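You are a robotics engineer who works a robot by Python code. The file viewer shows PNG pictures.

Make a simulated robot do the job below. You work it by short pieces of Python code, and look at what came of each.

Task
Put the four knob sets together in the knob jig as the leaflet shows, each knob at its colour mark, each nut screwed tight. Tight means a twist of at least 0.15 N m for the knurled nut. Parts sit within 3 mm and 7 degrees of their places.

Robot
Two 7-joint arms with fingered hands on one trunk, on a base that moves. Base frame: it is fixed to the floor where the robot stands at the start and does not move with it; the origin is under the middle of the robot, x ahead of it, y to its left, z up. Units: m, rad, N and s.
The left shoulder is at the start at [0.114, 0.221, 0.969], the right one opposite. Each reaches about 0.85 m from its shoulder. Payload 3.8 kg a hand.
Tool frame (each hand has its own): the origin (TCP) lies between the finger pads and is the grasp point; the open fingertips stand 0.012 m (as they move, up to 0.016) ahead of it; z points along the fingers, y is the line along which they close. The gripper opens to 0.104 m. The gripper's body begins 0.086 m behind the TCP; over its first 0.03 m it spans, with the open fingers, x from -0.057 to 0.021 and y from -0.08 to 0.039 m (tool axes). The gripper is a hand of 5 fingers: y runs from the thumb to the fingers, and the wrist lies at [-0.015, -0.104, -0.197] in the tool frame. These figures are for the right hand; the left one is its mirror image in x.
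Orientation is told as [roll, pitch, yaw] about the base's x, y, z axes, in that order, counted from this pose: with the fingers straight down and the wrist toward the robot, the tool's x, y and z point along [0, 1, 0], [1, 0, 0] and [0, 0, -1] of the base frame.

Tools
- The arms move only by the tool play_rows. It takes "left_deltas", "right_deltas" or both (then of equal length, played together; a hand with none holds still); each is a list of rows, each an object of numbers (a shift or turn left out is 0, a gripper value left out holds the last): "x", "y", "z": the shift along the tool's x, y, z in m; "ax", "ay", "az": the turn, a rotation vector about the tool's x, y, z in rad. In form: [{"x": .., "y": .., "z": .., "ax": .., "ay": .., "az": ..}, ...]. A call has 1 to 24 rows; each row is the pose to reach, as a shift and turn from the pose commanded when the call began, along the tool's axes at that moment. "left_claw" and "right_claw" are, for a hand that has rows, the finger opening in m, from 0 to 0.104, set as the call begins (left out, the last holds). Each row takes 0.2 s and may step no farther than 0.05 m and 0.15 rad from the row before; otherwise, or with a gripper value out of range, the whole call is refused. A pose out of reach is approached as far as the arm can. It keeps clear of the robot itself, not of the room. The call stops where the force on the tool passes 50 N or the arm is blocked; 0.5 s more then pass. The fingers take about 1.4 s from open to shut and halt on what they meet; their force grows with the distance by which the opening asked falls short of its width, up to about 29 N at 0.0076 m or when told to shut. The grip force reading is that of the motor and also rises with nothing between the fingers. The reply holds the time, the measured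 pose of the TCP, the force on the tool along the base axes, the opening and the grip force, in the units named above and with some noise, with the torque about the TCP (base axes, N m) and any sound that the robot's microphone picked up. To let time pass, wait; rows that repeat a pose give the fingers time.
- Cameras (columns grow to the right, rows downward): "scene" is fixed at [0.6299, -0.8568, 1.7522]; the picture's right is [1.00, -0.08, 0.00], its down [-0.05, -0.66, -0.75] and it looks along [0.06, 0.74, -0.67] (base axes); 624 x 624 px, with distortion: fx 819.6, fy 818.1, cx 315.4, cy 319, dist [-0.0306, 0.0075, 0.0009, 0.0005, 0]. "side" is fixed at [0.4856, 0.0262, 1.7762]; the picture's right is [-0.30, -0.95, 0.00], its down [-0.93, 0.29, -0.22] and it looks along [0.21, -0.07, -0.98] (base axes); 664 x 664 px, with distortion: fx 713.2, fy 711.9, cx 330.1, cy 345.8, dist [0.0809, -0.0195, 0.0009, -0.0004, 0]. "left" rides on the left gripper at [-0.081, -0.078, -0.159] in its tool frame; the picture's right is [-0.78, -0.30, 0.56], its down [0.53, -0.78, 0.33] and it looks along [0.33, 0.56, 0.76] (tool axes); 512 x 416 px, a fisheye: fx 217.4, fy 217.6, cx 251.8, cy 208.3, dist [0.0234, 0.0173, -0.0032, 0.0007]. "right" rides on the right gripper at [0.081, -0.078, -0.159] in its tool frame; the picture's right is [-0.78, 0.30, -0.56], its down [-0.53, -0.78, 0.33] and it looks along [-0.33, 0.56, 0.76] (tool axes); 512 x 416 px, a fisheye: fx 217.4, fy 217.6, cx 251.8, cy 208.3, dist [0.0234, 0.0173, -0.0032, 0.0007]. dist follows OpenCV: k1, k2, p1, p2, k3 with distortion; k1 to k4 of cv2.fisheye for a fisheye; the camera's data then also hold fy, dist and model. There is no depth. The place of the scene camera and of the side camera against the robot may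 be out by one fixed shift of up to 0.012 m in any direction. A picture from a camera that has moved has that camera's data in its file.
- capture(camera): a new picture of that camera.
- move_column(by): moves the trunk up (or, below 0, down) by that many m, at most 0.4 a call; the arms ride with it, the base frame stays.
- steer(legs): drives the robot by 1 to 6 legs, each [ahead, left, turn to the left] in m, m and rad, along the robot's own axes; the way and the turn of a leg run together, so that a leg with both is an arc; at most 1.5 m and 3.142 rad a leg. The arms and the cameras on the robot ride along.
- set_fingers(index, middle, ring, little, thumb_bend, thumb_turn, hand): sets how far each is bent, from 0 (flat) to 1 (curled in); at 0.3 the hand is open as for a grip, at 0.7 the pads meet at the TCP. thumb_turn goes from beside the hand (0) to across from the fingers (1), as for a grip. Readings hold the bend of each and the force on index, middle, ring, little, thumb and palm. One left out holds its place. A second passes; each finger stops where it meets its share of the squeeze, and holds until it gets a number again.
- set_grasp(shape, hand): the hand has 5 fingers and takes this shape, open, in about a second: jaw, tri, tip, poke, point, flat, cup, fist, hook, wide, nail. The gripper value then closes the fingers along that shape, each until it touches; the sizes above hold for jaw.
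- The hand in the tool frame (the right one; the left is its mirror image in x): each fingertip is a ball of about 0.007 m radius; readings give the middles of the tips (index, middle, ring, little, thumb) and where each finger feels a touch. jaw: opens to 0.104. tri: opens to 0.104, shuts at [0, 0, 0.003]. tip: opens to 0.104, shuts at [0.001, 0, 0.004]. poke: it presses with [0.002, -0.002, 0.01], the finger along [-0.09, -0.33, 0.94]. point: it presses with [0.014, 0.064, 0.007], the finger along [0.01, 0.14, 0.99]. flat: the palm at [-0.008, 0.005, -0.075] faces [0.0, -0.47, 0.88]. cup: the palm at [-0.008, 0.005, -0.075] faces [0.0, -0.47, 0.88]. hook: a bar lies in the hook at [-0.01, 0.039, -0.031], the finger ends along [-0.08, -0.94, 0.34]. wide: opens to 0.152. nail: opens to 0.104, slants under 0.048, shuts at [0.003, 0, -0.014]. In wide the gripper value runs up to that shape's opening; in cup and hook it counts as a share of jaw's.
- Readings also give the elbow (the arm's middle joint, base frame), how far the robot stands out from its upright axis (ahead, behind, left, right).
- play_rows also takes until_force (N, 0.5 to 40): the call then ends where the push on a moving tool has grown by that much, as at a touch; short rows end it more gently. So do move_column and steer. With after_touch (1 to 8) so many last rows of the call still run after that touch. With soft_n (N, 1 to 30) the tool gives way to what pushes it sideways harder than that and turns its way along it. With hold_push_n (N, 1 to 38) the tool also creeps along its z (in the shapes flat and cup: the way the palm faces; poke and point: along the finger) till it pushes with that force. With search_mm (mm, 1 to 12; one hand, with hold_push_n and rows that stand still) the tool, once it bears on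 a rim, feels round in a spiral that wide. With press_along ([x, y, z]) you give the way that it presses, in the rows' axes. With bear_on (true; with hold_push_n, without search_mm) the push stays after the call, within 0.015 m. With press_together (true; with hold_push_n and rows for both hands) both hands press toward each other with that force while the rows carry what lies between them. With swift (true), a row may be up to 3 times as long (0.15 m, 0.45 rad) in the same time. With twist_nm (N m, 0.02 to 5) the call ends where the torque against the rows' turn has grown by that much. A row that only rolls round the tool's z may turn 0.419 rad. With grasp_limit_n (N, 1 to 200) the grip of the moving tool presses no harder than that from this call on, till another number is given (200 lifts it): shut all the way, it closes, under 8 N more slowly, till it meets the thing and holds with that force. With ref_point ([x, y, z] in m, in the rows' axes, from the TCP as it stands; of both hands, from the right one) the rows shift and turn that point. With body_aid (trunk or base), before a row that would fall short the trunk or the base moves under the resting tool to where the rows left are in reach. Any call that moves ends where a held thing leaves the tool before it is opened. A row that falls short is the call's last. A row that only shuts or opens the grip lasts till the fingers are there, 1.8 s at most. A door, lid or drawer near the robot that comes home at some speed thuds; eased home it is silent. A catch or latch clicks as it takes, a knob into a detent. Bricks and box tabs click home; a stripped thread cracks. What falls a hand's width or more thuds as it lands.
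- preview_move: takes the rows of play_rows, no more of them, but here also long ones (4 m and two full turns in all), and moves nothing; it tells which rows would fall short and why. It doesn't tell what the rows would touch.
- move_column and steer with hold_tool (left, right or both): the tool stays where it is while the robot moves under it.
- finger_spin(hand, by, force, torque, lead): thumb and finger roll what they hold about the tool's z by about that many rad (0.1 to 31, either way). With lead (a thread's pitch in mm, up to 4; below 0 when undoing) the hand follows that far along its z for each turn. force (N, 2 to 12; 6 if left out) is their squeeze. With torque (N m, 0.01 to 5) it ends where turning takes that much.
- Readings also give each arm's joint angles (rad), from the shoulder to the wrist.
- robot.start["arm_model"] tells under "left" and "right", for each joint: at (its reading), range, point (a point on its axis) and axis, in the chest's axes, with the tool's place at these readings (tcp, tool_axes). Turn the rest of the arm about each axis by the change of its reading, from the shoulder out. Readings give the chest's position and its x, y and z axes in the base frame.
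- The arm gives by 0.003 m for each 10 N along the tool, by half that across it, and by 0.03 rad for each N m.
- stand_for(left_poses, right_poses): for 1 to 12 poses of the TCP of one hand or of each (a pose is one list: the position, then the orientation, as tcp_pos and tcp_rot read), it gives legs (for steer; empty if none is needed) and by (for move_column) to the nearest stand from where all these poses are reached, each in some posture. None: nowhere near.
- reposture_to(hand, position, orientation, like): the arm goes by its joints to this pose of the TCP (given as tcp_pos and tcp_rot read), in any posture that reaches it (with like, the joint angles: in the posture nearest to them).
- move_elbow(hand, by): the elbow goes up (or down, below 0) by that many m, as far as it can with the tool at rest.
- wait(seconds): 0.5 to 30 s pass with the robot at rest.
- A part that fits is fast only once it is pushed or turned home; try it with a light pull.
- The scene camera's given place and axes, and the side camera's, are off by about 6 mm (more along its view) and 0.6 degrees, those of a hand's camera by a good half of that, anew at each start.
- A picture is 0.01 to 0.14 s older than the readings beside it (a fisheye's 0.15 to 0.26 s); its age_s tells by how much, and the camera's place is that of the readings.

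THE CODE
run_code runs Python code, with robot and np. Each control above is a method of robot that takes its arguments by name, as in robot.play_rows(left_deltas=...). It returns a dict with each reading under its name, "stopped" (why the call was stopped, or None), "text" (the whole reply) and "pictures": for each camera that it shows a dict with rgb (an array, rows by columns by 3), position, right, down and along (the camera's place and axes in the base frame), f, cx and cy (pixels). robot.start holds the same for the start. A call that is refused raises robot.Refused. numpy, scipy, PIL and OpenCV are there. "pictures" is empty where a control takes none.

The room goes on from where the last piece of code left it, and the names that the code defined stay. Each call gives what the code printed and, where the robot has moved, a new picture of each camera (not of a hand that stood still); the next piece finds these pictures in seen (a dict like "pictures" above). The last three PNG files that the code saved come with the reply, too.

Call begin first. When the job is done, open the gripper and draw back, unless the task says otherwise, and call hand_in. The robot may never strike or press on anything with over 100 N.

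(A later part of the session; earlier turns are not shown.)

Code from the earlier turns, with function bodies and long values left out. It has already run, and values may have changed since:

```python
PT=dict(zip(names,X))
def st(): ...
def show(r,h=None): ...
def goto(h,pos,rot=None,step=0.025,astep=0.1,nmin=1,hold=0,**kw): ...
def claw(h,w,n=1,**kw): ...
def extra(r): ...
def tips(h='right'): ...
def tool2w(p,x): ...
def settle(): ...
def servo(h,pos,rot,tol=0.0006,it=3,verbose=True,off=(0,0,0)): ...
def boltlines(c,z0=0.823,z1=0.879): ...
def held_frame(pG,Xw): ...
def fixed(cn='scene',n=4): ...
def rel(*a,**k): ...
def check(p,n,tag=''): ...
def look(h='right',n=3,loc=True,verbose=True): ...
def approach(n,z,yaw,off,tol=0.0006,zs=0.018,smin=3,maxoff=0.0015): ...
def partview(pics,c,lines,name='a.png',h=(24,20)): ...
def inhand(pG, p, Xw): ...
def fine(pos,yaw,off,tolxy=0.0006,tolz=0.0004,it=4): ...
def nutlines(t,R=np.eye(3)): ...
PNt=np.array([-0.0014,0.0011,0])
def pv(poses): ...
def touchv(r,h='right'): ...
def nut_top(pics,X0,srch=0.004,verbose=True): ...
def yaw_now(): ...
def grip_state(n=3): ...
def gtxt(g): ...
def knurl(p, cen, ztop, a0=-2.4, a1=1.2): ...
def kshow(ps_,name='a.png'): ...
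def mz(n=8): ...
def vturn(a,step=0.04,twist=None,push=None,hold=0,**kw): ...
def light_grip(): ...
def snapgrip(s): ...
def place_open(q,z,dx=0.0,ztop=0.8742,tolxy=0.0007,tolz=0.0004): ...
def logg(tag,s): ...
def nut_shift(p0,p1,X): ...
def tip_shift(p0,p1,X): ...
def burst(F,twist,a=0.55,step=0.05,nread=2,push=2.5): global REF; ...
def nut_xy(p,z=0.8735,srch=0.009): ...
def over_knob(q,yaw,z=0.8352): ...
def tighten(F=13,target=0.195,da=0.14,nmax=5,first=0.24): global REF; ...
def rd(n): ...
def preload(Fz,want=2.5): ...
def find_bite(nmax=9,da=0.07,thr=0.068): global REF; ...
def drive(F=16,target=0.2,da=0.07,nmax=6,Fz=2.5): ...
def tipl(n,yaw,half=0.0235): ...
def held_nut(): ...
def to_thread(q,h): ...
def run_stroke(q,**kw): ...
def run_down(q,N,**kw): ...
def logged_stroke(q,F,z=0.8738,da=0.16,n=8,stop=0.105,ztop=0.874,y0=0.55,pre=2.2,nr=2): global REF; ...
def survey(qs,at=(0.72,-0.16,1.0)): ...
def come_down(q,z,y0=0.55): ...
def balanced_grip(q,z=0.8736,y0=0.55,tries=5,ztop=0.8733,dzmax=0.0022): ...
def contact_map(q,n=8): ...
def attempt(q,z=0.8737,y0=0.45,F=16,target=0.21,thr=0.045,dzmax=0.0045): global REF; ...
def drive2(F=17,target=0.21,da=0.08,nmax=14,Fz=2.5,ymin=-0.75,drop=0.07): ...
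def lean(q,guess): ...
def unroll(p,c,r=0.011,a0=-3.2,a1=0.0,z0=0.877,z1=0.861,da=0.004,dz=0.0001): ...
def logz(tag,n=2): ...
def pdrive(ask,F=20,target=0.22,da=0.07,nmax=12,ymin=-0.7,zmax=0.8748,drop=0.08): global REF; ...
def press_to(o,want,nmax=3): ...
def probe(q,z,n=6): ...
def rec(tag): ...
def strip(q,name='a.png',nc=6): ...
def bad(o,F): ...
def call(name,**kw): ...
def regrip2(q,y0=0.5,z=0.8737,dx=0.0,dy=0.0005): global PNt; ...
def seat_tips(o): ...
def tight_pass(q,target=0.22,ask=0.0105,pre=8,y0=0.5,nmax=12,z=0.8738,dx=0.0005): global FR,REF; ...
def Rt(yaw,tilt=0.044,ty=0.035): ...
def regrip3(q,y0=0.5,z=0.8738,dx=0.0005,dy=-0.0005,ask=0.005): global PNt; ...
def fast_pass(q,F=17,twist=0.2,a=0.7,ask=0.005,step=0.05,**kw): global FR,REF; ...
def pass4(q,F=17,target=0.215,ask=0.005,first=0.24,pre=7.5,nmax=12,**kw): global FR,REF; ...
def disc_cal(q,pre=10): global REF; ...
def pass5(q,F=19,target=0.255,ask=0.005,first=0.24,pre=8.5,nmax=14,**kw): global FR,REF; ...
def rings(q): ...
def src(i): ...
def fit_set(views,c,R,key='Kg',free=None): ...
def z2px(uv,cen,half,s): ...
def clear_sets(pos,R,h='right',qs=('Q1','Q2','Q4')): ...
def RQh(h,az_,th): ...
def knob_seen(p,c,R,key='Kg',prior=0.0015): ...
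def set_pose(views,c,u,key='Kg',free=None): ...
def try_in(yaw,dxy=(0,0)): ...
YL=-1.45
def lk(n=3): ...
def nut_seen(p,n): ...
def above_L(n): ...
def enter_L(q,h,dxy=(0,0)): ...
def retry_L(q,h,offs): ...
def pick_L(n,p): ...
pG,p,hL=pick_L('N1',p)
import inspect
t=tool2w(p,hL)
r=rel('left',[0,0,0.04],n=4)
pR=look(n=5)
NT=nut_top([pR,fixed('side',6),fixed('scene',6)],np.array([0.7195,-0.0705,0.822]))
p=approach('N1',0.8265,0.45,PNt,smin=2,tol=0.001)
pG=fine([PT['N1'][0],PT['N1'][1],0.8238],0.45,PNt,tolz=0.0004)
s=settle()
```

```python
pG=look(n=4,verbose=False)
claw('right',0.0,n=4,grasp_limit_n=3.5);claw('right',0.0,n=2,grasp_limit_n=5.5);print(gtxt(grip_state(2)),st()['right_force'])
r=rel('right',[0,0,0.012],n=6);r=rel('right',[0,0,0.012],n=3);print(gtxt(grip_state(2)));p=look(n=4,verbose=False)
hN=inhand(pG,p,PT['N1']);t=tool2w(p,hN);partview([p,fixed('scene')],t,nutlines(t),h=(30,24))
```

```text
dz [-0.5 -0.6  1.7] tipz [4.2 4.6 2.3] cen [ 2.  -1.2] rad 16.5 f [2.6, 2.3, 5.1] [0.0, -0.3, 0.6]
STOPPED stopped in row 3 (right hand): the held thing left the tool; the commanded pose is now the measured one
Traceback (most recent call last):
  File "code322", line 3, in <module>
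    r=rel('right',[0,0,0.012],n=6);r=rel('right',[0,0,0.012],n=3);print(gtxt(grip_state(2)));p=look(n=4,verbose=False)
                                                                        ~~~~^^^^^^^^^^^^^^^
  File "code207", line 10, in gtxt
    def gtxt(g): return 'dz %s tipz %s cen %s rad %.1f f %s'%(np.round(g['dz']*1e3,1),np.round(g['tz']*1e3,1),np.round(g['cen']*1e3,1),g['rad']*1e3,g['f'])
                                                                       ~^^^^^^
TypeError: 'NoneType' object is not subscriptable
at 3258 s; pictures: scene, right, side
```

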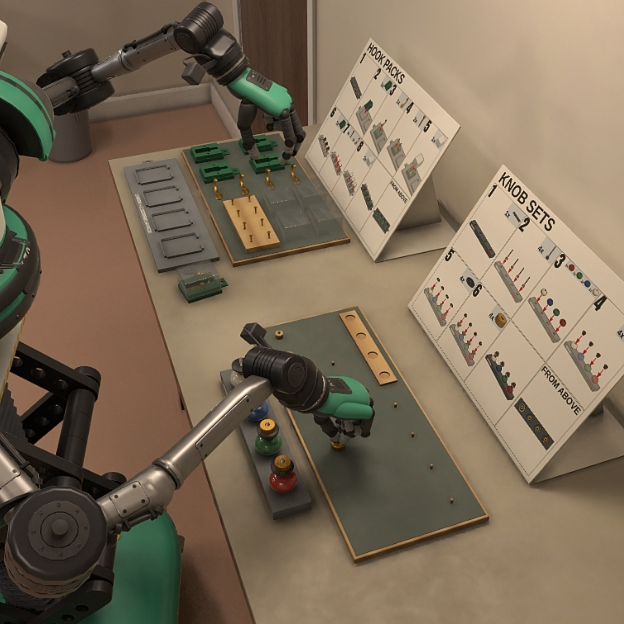

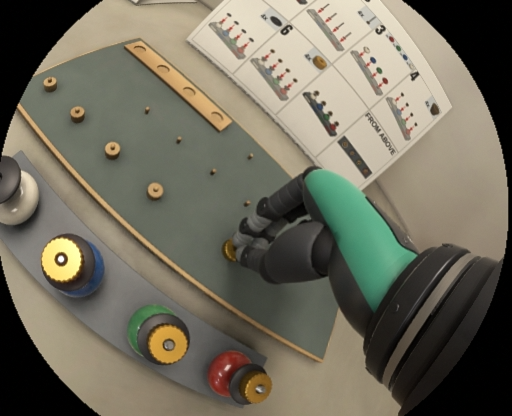

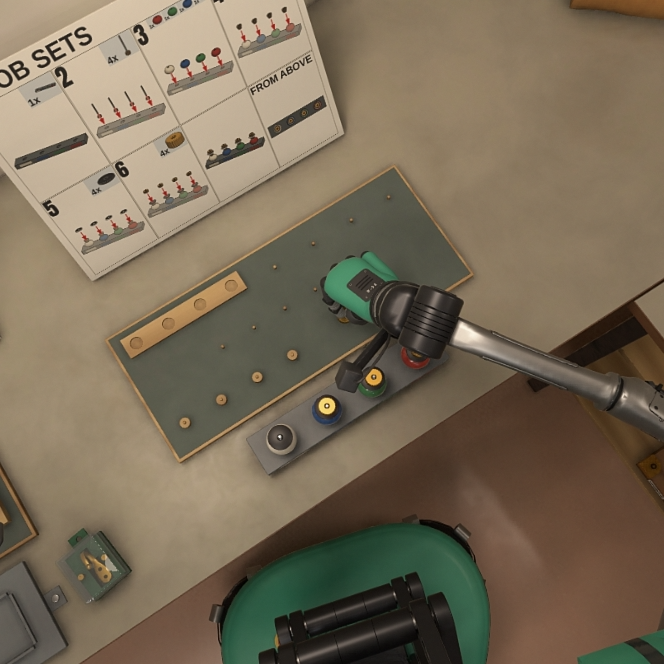

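```python
r=rel('right',[0,0,0.02],n=3);claw('right',0.032,n=4);settle()
p=look(n=4,verbose=False);NT=nut_top([p,fixed('scene',6)],PT['N1']);PT['N1']=np.r_[NT[:2],0.822]
RP=Rt(0.45,tilt=0.06,ty=0.0)
offN=PNt+[0.0005,0,0.0035]
p=servo('right',np.r_[PT['N1'][:2],0.836],RP,it=2,tol=0.0008,off=offN);check(p,'N1')
r=rel('right',np.r_[PT['N1'][:2],0.8225]-tool2w(p,offN),n=6,until_force=2.5);settle()
p=servo('right',np.r_[PT['N1'][:2],0.8215],RP,it=3,tol=0.0007,off=offN);check(p,'N1')
T=tips();print([np.round(tool2w(p,T[i])[2],4) for i in range(5)],st()['right_force'],st()['right_finger forces'])
```

```text
nut top [ 0.7204 -0.0682  0.8219] [('right', [-0.03, -0.03], 10.7, np.float64(5.5)), ('scene', [0.08, -0.01], 10.7, np.float64(6.1))]
 servo err [  0.95   2.51 -20.25] [ 26.1 -51.4   0.8]
 servo err [-0.02 -0.99 -0.2 ] [-0.2  0.4  0.8]
 servo err [-0.3   0.23  0.24] [-0.6  1.   0.2]
   N1 seen off [-0.05  0.09] [10.7] score 4.9
 servo err [-0.02 -0.38 -1.3 ] [-0.4  0.9  0.8]
   N1 seen off [-0.11 -0.13] [10.9] score 5.2
[np.float64(0.8241), np.float64(0.8231), np.float64(0.8823), np.float64(0.8881), np.float64(0.8224)] [-0.8, -0.7, -1.1] [0.0, 0.0, 0.1, 0.0, 0.0, 0.1]
at 3267 s; pictures: scene, right, side
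```

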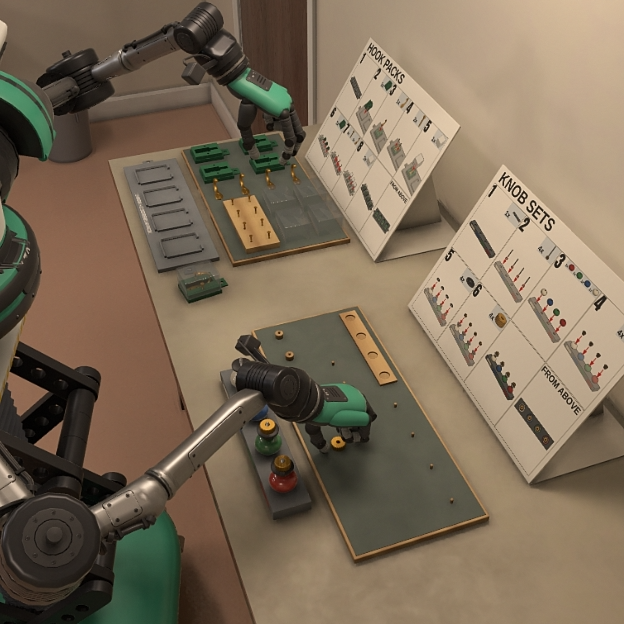

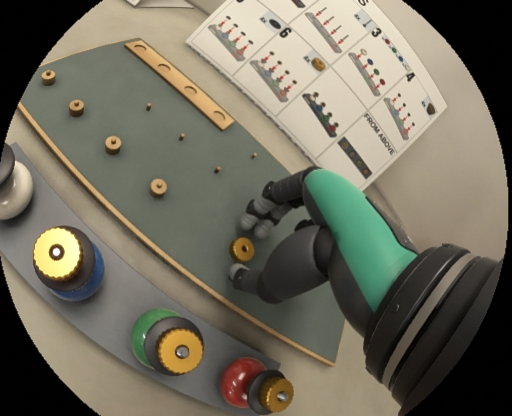

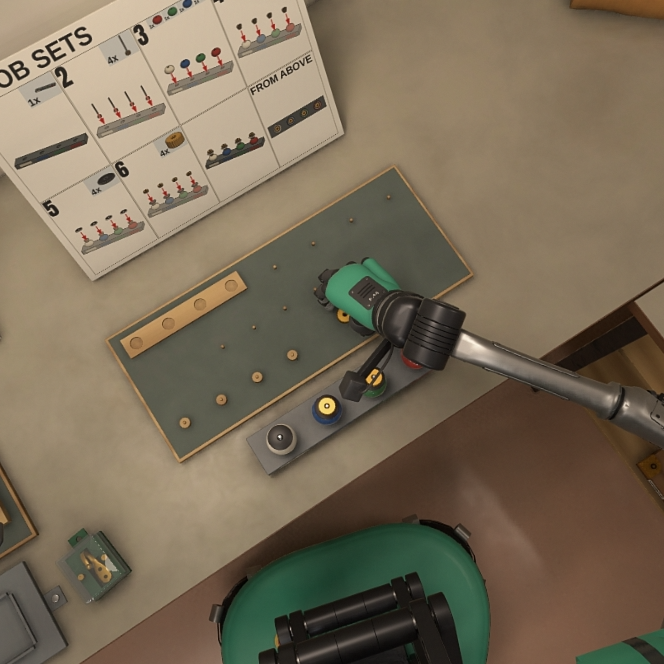

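```python
r=rel('right',[0,0,-0.005],n=7,until_force=1.5);s=settle();p=look(n=3,verbose=False);T=tips();print(bool(r['stopped']),[round(float(tool2w(p,T[i])[2]),4) for i in (0,1,4)],s['right_force'],s['right_finger forces'],np.round((tool2w(p,offN)-PT['N1'])*1e3,1))
pG=look(n=4,verbose=False);X_,sc=check(pG,'N1')
claw('right',0.0,n=4,grasp_limit_n=3.5);claw('right',0.0,n=2,grasp_limit_n=5.5);g=grip_state(2);print(gtxt(g),st()['right_force'])
p=look(n=3,verbose=False);T=tips();print([round(float(tool2w(p,T[i])[2]),4) for i in (0,1,4)]);print(np.round(touchv(st())[[0,1,4]]*1e3,1))
```

```text
True [0.8227, 0.8217, 0.8198] [0.7, 0.2, 1.0] [0.0, 0.0, 0.1, 0.0, 1.1, 0.0] [ 0.2  0.8 -0.6]
   N1 seen off [0.04 0.11] [11.] score 5.1
dz [-0.4  0.7  0.7] tipz [5.1 4.  3.3] cen [-0.9 -0.6] rad 15.8 f [2.8, 1.6, 4.9] [-0.3, 0.2, 0.8]
[0.82, 0.8212, 0.8201]
[[  6.1   8.2   4.8]
 [ -6.3   7.9   4.3]
 [  0.8 -11.4   3.9]]
at 3272 s; pictures: scene, right, side
```

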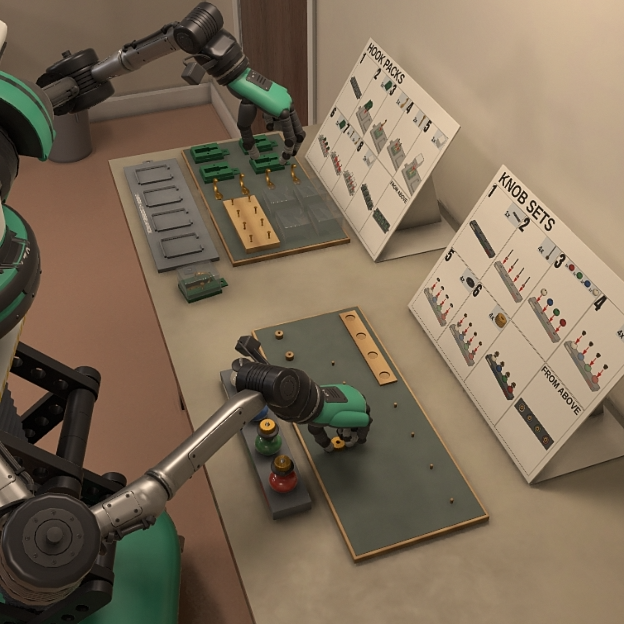

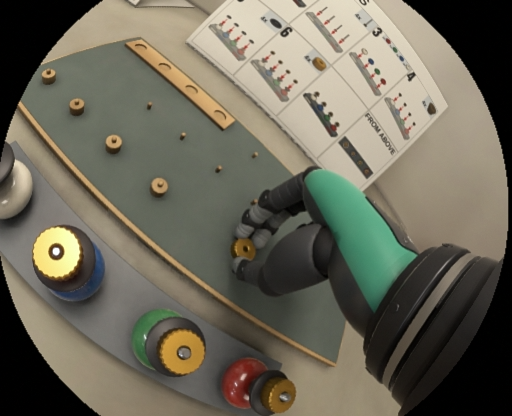

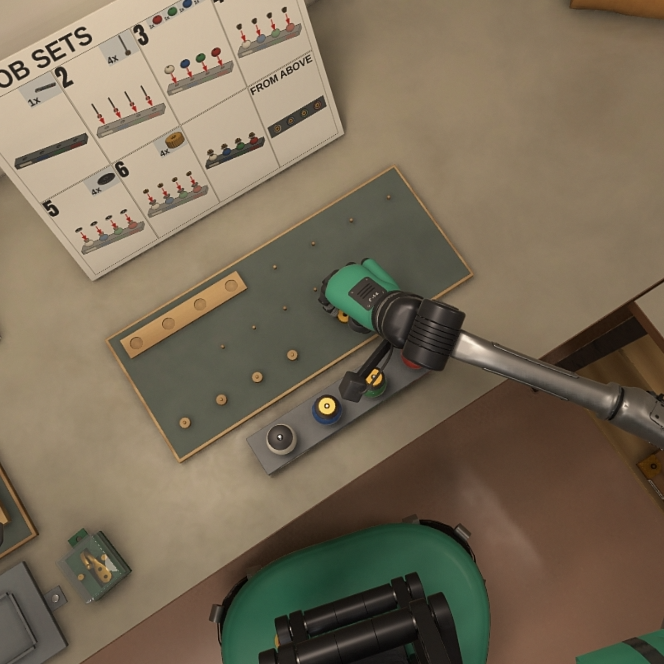

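```python
r=rel('right',[0,0,0.008],n=6)
if not r['stopped']:
    print(gtxt(grip_state(2)))
    r=rel('right',[0,0,0.016],n=5);print(gtxt(grip_state(2)));p=look(n=4,verbose=False)
    hN=inhand(pG,p,PT['N1']);t=tool2w(p,hN);partview([p,fixed('scene')],t,nutlines(t),h=(30,24))
```

```text
dz [9.4 7.4 4.1] tipz [3.2 4.  1.6] cen [-3.6  0.1] rad 13.9 f [0.5, 2.9, 2.7]
Traceback (most recent call last):
  File "code325", line 4, in <module>
    r=rel('right',[0,0,0.016],n=5);print(gtxt(grip_state(2)));p=look(n=4,verbose=False)
                                         ~~~~^^^^^^^^^^^^^^^
  File "code207", line 10, in gtxt
    def gtxt(g): return 'dz %s tipz %s cen %s rad %.1f f %s'%(np.round(g['dz']*1e3,1),np.round(g['tz']*1e3,1),np.round(g['cen']*1e3,1),g['rad']*1e3,g['f'])
                                                                       ~^^^^^^
TypeError: 'NoneType' object is not subscriptable
at 3277 s; pictures: scene, right, side
```

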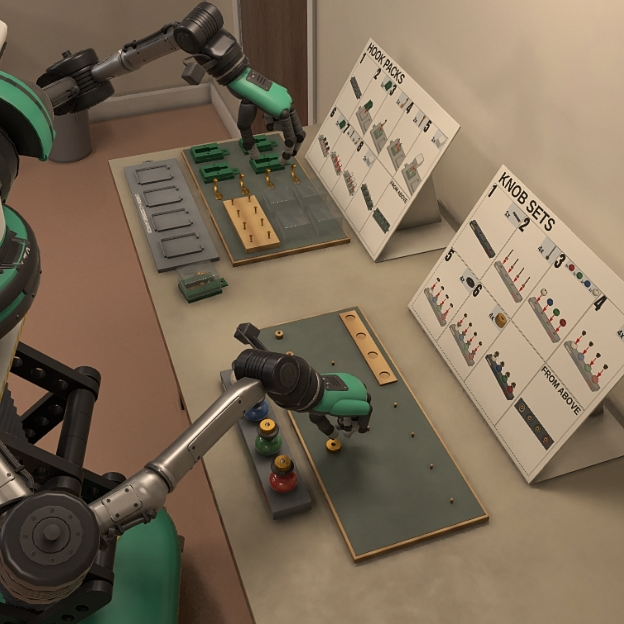

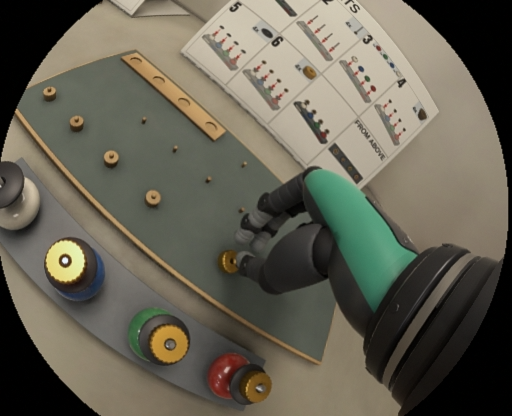

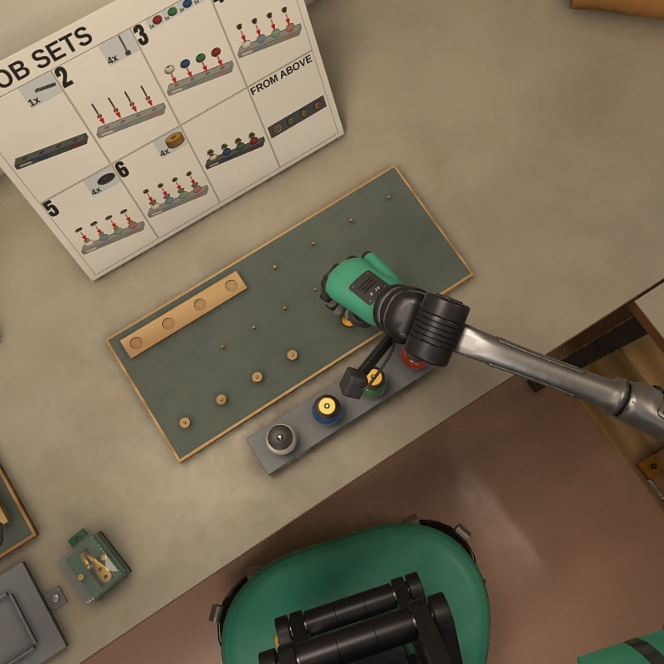

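```python
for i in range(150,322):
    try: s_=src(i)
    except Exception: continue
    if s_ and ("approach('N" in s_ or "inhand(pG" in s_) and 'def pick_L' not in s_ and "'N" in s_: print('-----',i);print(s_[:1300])
r=rel('right',[0,0,0.01],n=3);claw('right',0.032,n=4);settle()
p=look(n=4,verbose=False);NT=nut_top([p,fixed('scene',6)],PT['N1']+[-0.006,-0.003,0],srch=0.008)
```

```text
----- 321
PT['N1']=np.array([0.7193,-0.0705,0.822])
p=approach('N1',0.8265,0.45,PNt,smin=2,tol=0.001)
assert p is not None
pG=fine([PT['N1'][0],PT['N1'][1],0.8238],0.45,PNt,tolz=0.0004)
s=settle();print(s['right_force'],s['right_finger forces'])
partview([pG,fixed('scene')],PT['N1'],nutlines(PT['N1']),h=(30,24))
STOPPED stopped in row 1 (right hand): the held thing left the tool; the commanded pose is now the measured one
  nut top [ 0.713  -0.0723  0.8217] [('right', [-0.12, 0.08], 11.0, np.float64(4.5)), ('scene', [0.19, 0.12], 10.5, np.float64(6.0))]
at 3281 s; pictures: scene, right, side
```

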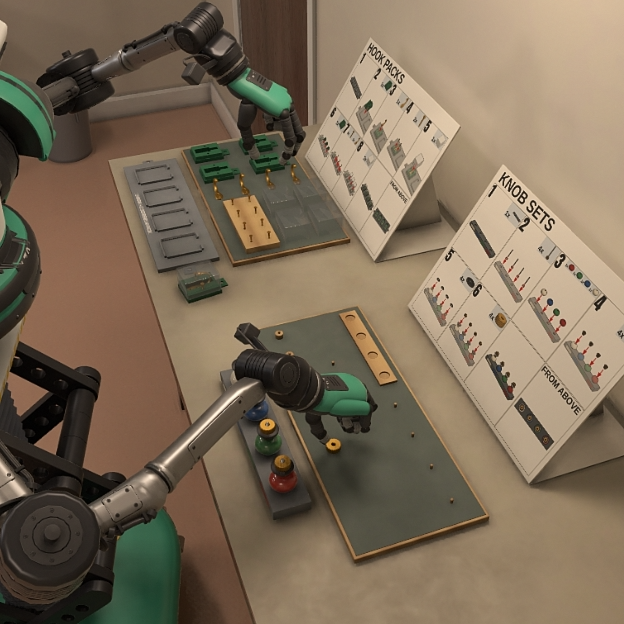

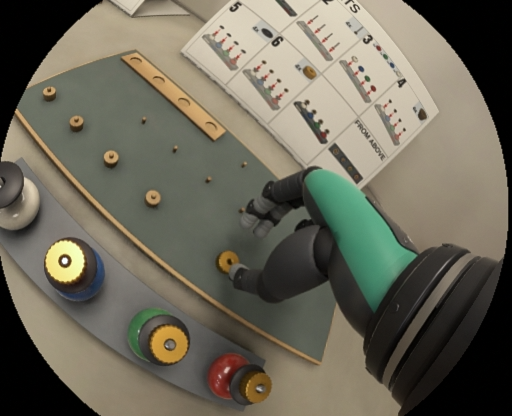

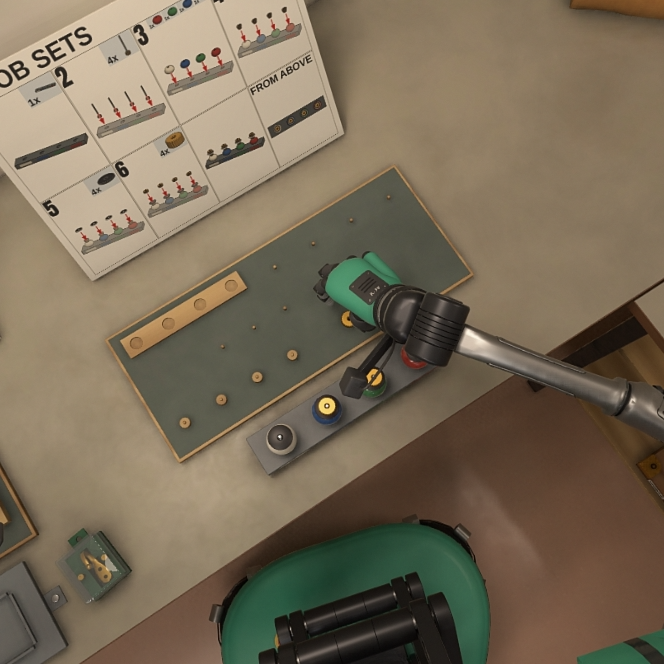

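```python
PT['N1']=np.r_[NT[:2],0.822]
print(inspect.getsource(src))
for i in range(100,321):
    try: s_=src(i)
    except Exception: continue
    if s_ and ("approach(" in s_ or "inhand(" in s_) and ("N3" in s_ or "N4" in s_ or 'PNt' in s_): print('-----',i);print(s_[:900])
```

```text
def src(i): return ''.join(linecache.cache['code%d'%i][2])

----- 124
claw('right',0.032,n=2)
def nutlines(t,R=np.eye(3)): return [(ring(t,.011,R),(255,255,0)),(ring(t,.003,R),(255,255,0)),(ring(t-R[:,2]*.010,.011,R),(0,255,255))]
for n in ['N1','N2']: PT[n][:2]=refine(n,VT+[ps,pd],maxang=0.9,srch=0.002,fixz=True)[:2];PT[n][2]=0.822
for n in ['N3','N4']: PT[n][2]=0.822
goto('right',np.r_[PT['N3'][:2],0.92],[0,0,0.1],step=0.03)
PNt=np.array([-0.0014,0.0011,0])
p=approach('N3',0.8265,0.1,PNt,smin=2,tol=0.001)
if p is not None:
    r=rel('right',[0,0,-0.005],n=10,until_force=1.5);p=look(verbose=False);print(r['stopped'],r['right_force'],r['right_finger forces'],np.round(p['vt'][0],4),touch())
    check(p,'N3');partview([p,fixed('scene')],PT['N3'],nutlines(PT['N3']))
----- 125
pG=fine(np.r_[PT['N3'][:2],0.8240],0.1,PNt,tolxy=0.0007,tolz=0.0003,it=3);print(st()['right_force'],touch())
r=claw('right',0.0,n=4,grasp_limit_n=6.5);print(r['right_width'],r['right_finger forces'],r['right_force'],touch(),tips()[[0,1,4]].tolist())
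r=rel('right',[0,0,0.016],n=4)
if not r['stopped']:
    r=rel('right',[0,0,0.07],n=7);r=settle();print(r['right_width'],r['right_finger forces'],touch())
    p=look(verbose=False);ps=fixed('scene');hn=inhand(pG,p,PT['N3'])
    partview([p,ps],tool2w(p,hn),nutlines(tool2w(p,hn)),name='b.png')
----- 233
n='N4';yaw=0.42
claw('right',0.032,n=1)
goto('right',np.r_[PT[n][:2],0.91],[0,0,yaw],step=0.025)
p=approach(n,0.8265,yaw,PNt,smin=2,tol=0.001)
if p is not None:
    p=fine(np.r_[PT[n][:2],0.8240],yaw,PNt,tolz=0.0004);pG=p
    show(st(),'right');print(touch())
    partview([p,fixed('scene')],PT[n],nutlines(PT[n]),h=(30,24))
at 3281 s; pictures: none, as the robot has not moved
```

```python
RP=Rt(0.45,tilt=0.035,ty=0.0)
def balls(n=3):
    T=[]
    for i in range(n): settle();T.append(tips())
    p=look(n=2,verbose=False);T=np.mean(T,0);return [round(float(tool2w(p,T[i])[2]),4) for i in (0,1,4)],p
claw('right',0.028,n=2)
p=servo('right',np.r_[PT['N1'][:2],0.836],RP,it=2,tol=0.0008,off=offN,verbose=False);check(p,'N1')
r=rel('right',np.r_[PT['N1'][:2],0.8235]-tool2w(p,offN),n=6,until_force=2.5);settle()
p=servo('right',np.r_[PT['N1'][:2],0.8225],RP,it=3,tol=0.0007,off=offN);X_,sc=check(p,'N1')
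r=rel('right',[0,0,-0.006],n=8,until_force=2.5);b,pG=balls();s=st();print(bool(r['stopped']),b,s['right_force'],s['right_finger forces'],np.round((tool2w(pG,offN)-PT['N1'])*1e3,1))
pG=look(n=4,verbose=False);X_,sc=check(pG,'N1')
claw('right',0.0,n=5,grasp_limit_n=3.5,hold_push_n=3);claw('right',0.0,n=3,grasp_limit_n=5.0,hold_push_n=3);g=grip_state(3);print(gtxt(g),st()['right_force']);b,p=balls();print(b)
```

```text
N1 seen off [-0.23  0.54] [10.7] score 4.6
 servo err [-1.21 -0.1  -0.24] [0.7 0.2 0.6]
 servo err [ 0.06 -0.25 -0.01] [ 0.9 -0.5  0.3]
   N1 seen off [-0.12  0.16] [11.] score 5.1
True [0.8204, 0.8204, 0.8198] [0.1, 0.3, 2.0] [0.1, 0.0, 0.0, 0.0, 2.0, 0.1] [-1.7  0.5 -1.9]
   N1 seen off [-0.23  0.36] [11.] score 5.3
dz [-0.4 -1.6  2.7] tipz [4.5 4.8 3.3] cen [0.8 0.4] rad 16.4 f [1.8, 2.0, 7.1] [-1.3, -0.7, 2.6]
[0.819, 0.8187, 0.8192]
at 3296 s; pictures: scene, right, side
```

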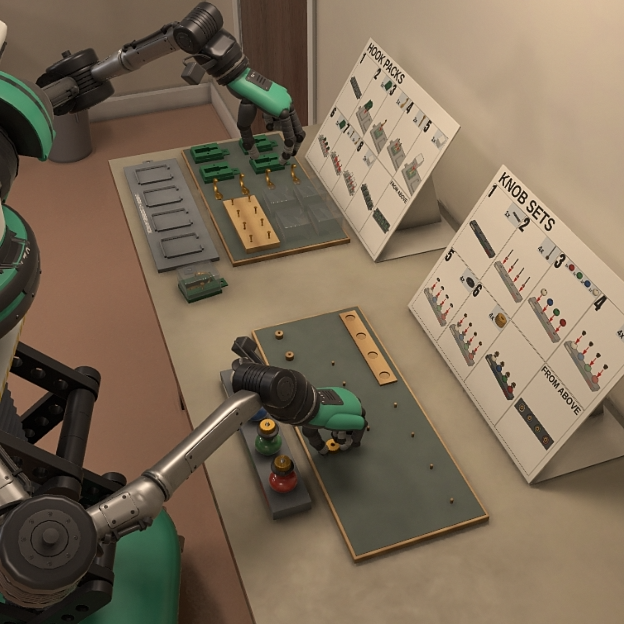

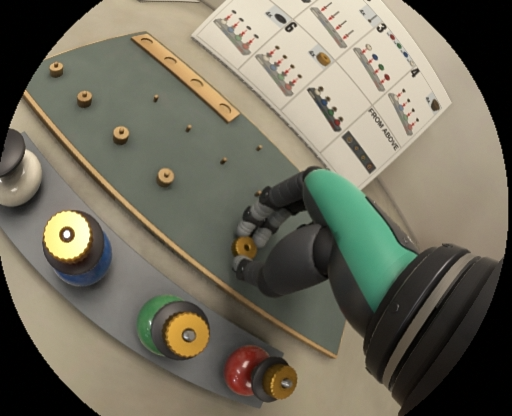

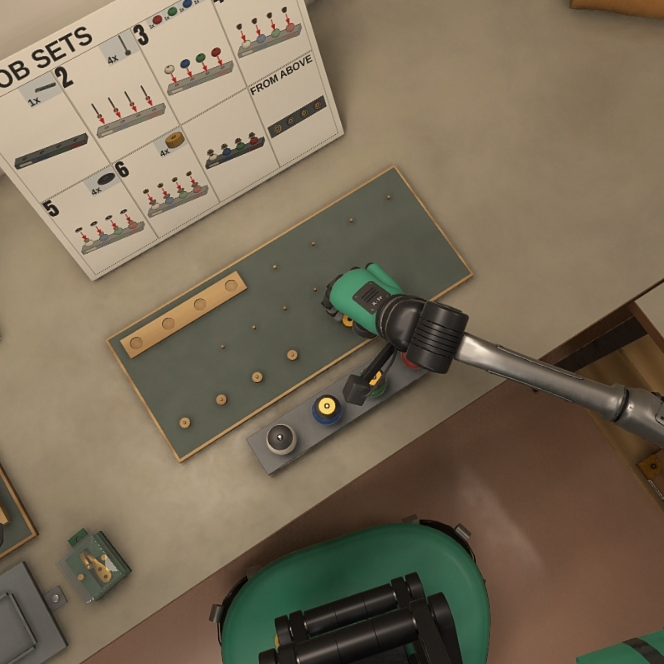

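```python
ok=True
for dz in [0.0015,0.002,0.004]:
    r=rel('right',[0,0,dz],n=3);g=grip_state(2)
    if r['stopped'] or g is None: ok=False;break
    print(gtxt(g),st()['right_force'])
    if g['dz'].max()>0.003 and dz>0.0016: ok=False;break
if ok:
    r=rel('right',[0,0,0.016],n=6);print(gtxt(grip_state(2)));p=look(n=4,verbose=False)
    hN=inhand(pG,p,PT['N1']);t=tool2w(p,hN);partview([p,fixed('scene')],t,nutlines(t),h=(30,24))
```

```text
dz [-0.1 -0.3  2.4] tipz [4.5 4.6 3.3] cen [1.6 0.2] rad 16.3 f [2.6, 3.0, 7.1] [-0.1, 0.2, 1.3]
dz [-0.3 -0.6  0.5] tipz [4.5 4.6 3.3] cen [1.6 0.2] rad 16.3 f [2.5, 2.6, 4.2] [0.0, 0.9, 0.7]
dz [-0.6 -0.7  0.8] tipz [4.5 4.6 3.3] cen [1.6 0.2] rad 16.3 f [2.7, 2.5, 4.5] [-0.7, -0.1, -1.2]
dz [-0.7 -0.6  0.2] tipz [4.5 4.6 3.3] cen [1.6 0.2] rad 16.3 f [2.6, 2.5, 4.6]
  moved in hand [ 0.56 -1.02  0.  ] -> [-1.56  1.46  1.65]
at 3304 s; pictures: scene, right, side, a.png
```

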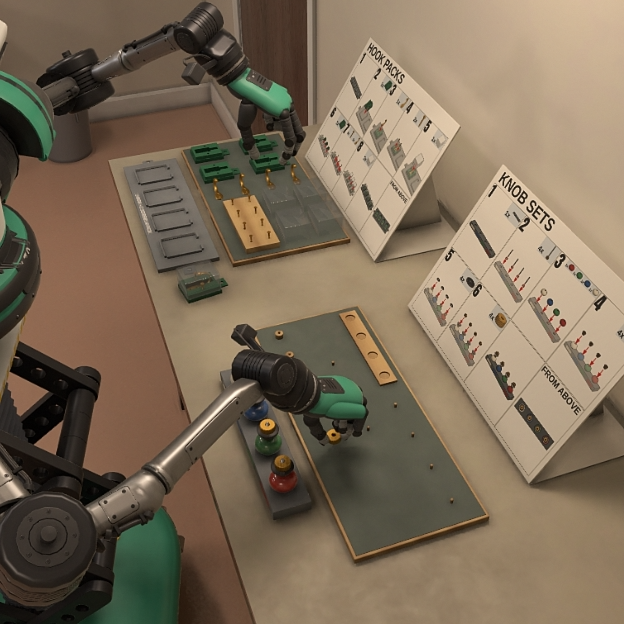

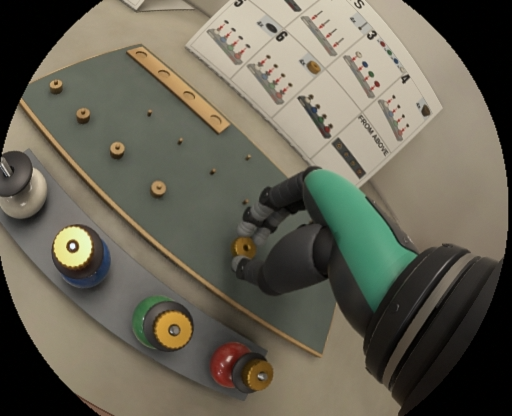

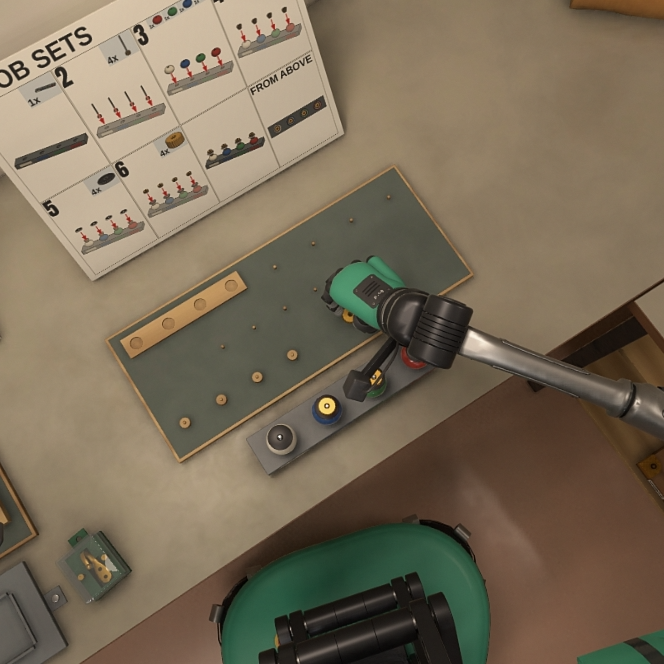

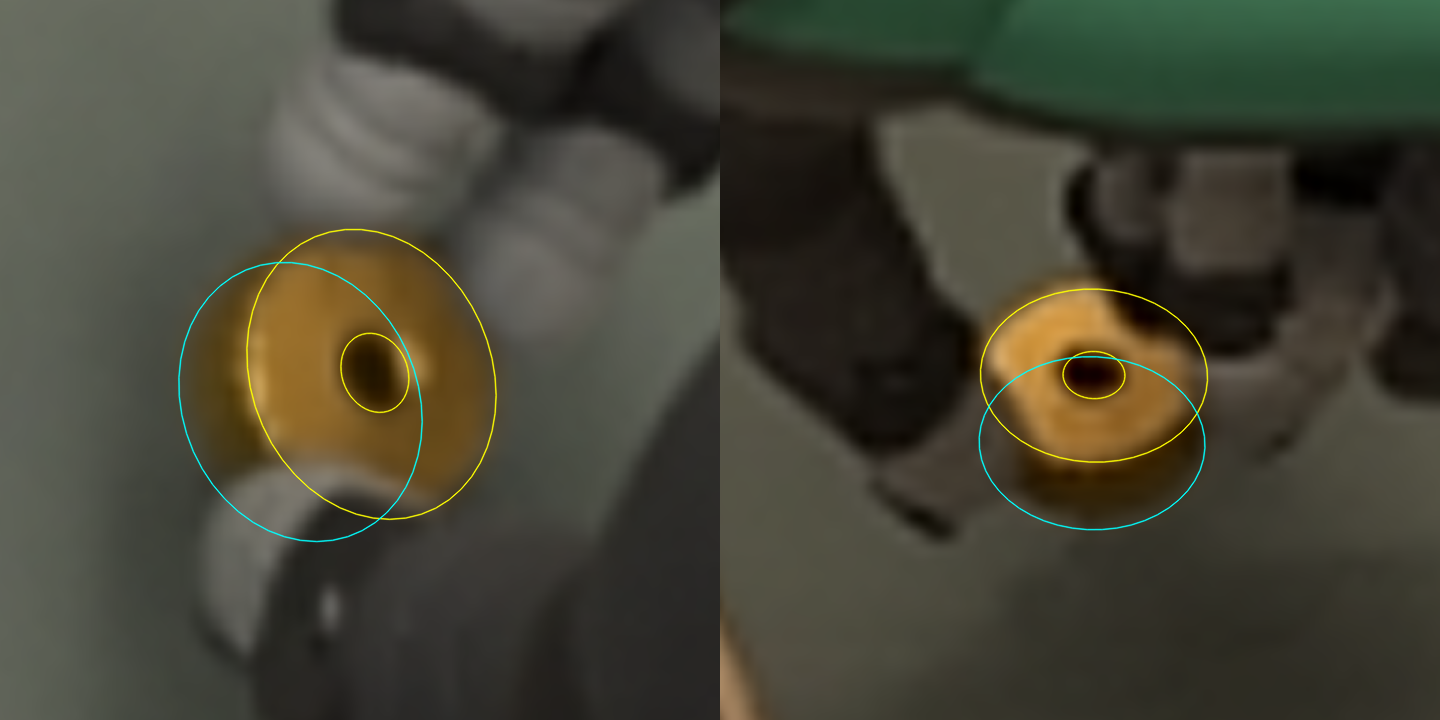

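```python
ps=fixed('scene',8);p=look(n=5,verbose=False);X=nut_top([p,ps],tool2w(p,hN));print(np.round(held_frame(p,X)*1e3,2),np.round(hN*1e3,2))
rel('right',[0,0,0.07],n=8)
goto('right',np.r_[PT['Q1'][:2],0.92]-RP@hN,RP,step=0.015);print(gtxt(grip_state(1)))
p=servo('right',np.r_[PT['Q1'][:2],0.897],RP,off=hN,tol=0.001,it=1);print(p['nfeat'])
ps=fixed('scene',8);t=tool2w(p,hN);partview([p,ps],(t+np.r_[PT['Q1'][:2],0.87])/2,nutlines(t)+boltlines(PT['Q1'],z0=0.864,z1=0.877),h=(36,30))
```

```text
nut top [ 0.712  -0.073   0.8437] [('right', [0.55, 0.14], 10.4, np.float64(3.6)), ('scene', [-0.37, -0.32], 10.1, np.float64(4.6))]
[-1.07  0.67  1.97] [-1.56  1.46  1.65]
dz [-0.8 -0.4 -1.1] tipz [4.5 4.2 4. ] cen [0.9 0.9] rad 16.0 f [2.4, 2.5, 4.8]
 servo err [ -1.3    0.69 -23.64] [ 1.  -0.3  0.4]
 servo err [1.21 0.18 0.2 ] [ 1.4 -1.1  0.9]
(0, 69)
at 3312 s; pictures: scene, right, side, a.png
```

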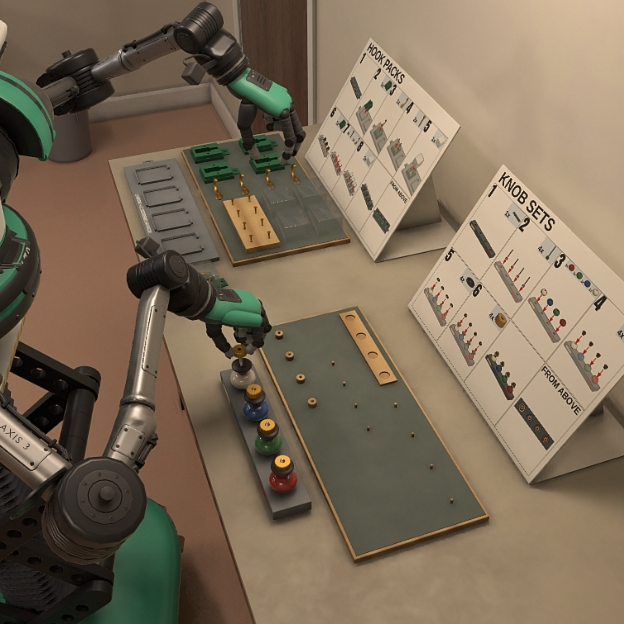

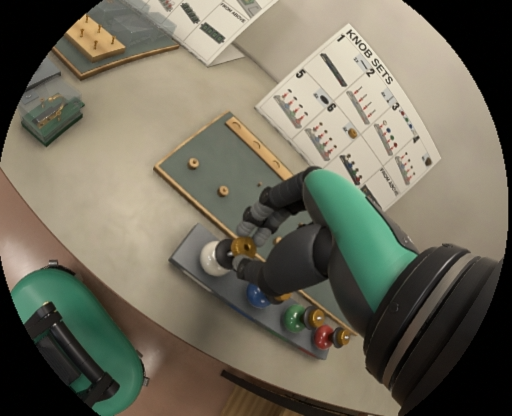

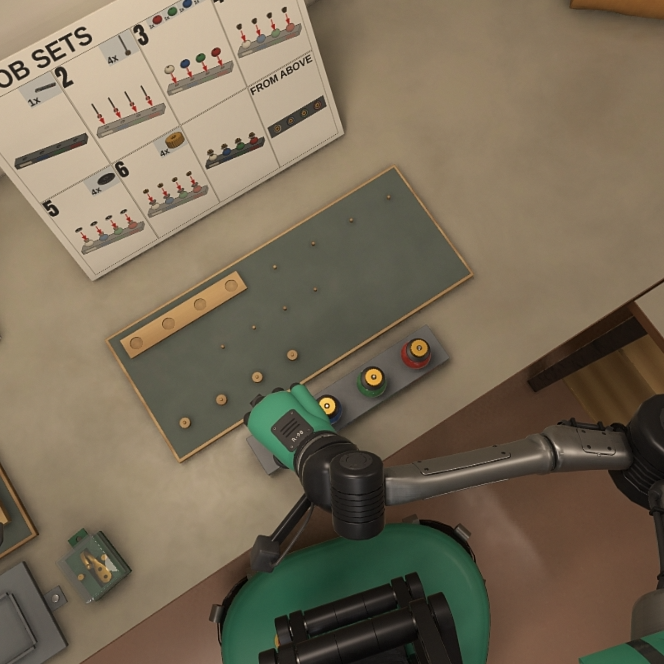

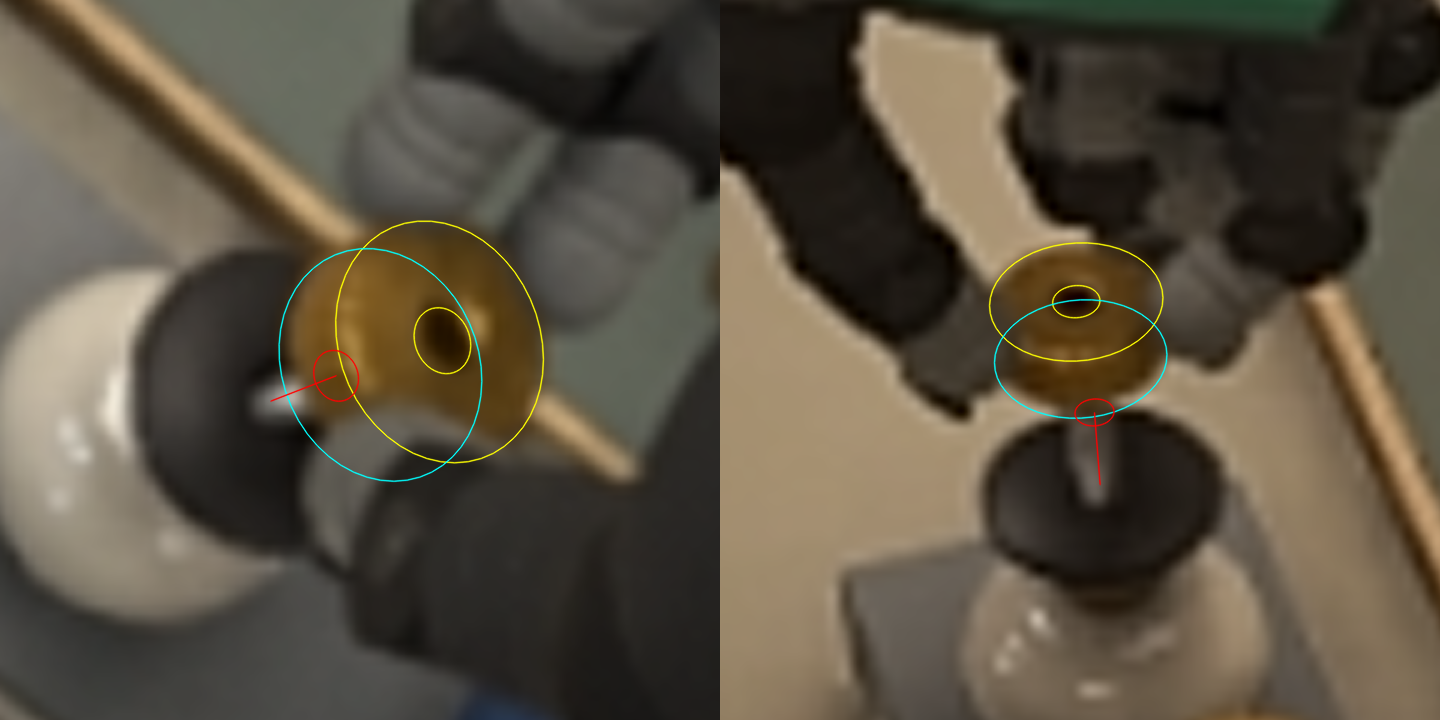

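```python
tg=PT['Q1'][:2]+[-0.0005,0]
p=servo('right',np.r_[tg,0.877+0.010+0.0028],RP,off=hN,tol=0.0005,it=4)
r=rel('right',[0,0,-0.008],n=8,until_force=1.5);settle()
p=look(verbose=False);t=tool2w(p,hN);print('entered?',r['stopped'],np.round((t[:2]-PT['Q1'][:2])*1e3,2),'bottom z %.4f'%(t[2]-0.010),st()['right_force']);g=grip_state(2);print(gtxt(g) if g else None)
partview([p,fixed('scene',6)],t,nutlines(t)+boltlines(PT['Q1'],z0=0.864,z1=0.877),h=(30,24))
```

```text
servo err [ 0.64  0.07 -7.22] [ 1.3 -0.8  1. ]
 servo err [-0.72 -0.16 -0.02] [ 0.9 -0.2  0.5]
 servo err [ 0.88 -0.37 -0.26] [ 0.9 -0.6  0.6]
 servo err [-0.32  0.63  0.38] [0.8 0.1 0.4]
 servo err [-0.47 -0.31 -0.6 ] [ 1.1 -1.   0.6]
entered? None [-0.74  0.09] bottom z 0.8717 [-0.2, 0.2, -0.7]
dz [-0.5 -1.   0.9] tipz [4.5 4.8 3.1] cen [1.3 0.1] rad 16.5 f [2.2, 2.6, 4.4]
at 3320 s; pictures: scene, right, side, a.png
```

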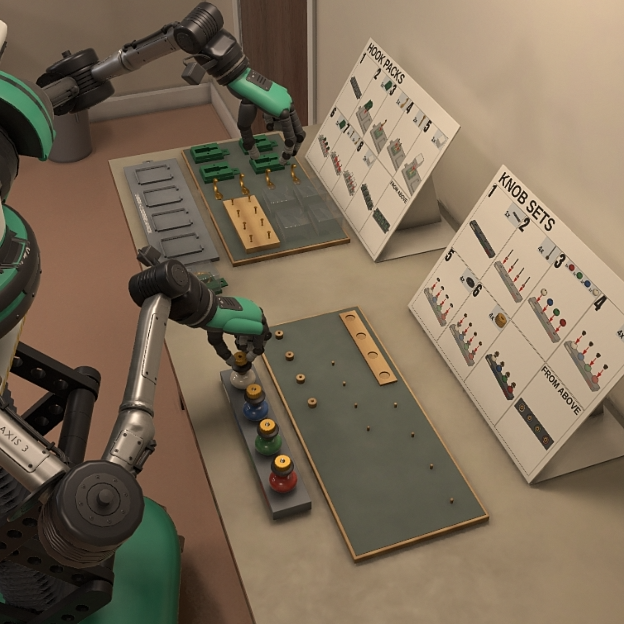

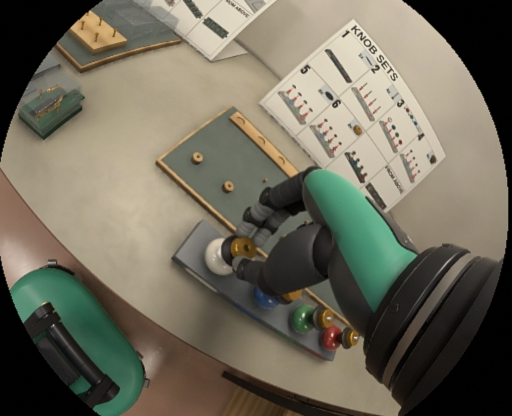

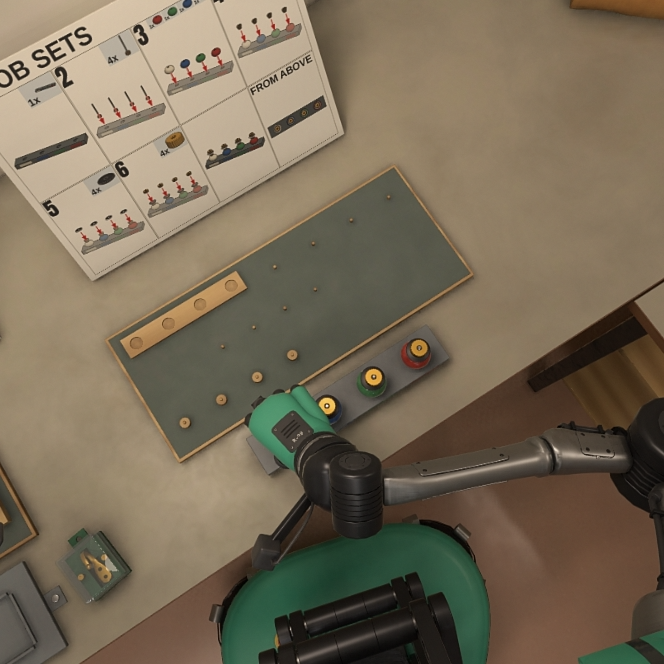

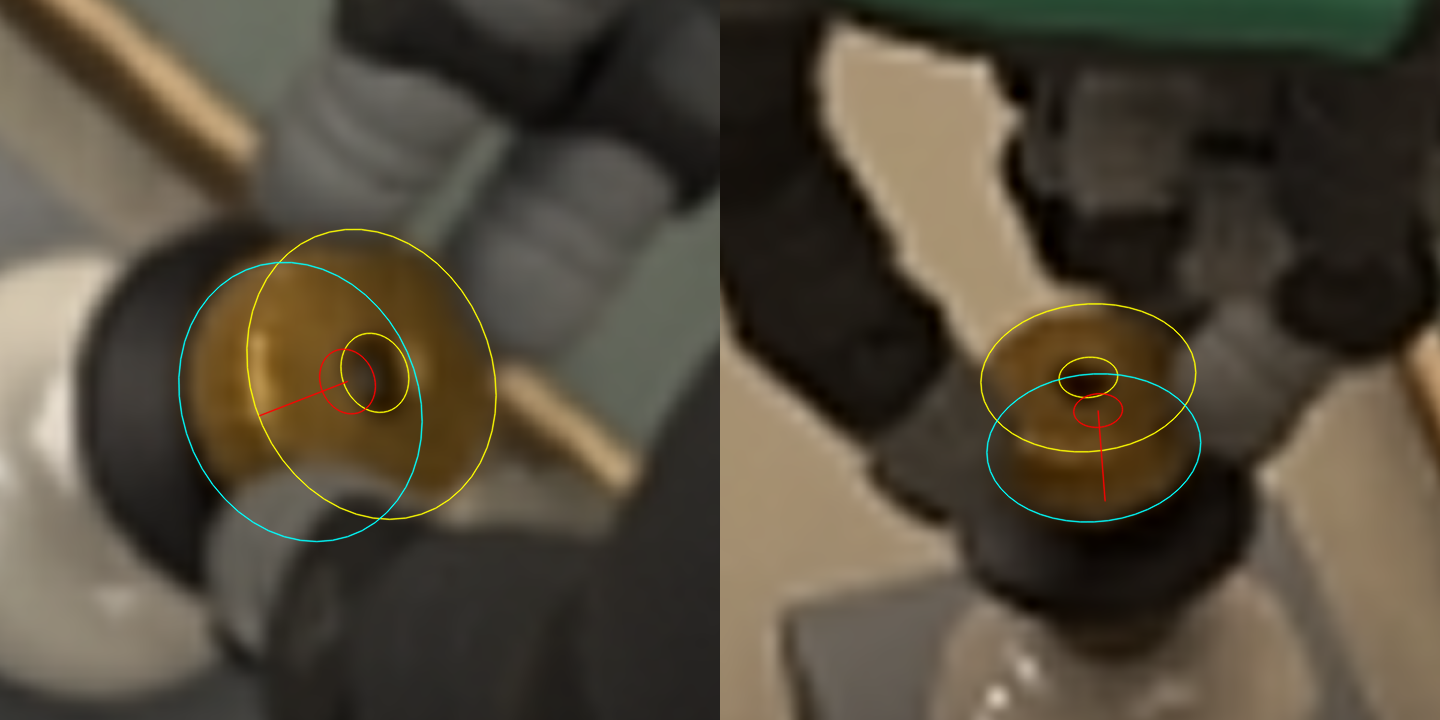

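```python
p,t,r=to_thread('Q1',hN)
if 0.8765<t[2]<0.8790:
    REF=[-0.0006,0.0004,0]
    y=yaw_now();r=vturn(1.2,step=0.08,twist=0.07,push=2);s=settle();print('turned',y-yaw_now(),r['stopped'],r['right_moment'],s['right_force'],extra(r));g=grip_state(2);print(gtxt(g) if g else None)
    p=look(verbose=False);t=tool2w(p,hN);print(np.round((t[:2]-PT['Q1'][:2])*1e3,2),'top %.4f'%t[2],p['nfeat'])
partview([p,fixed('scene',6)],t,nutlines(t),h=(30,24))
```

```text
thread stopped in row 8 (right hand): the force on the tool changed by as much as was asked; the commanded pose now lies on the row's line, as far along as the tool got [0.04 0.01] top 0.8775 [0.5, -0.7, 1.8]
dz [-0.3 -0.4 -0.4] tipz [4.5 4.8 3.1] cen [1.3 0.1] rad 16.5 f [2.5, 2.8, 4.8]
turned 1.1947272985644508 None [0.03, -0.03, 0.04] [-0.1, -0.1, 1.3] ["right joints allow a turn about the tool's z of: [4.189, -1.92]"]
dz [-0.7 -1.   1.3] tipz [4.5 4.8 3.1] cen [1.3 0.1] rad 16.5 f [2.7, 3.0, 4.9]
[-0.55  0.15] top 0.8772 (1, 13)
at 3328 s; pictures: scene, right, side, a.png
```

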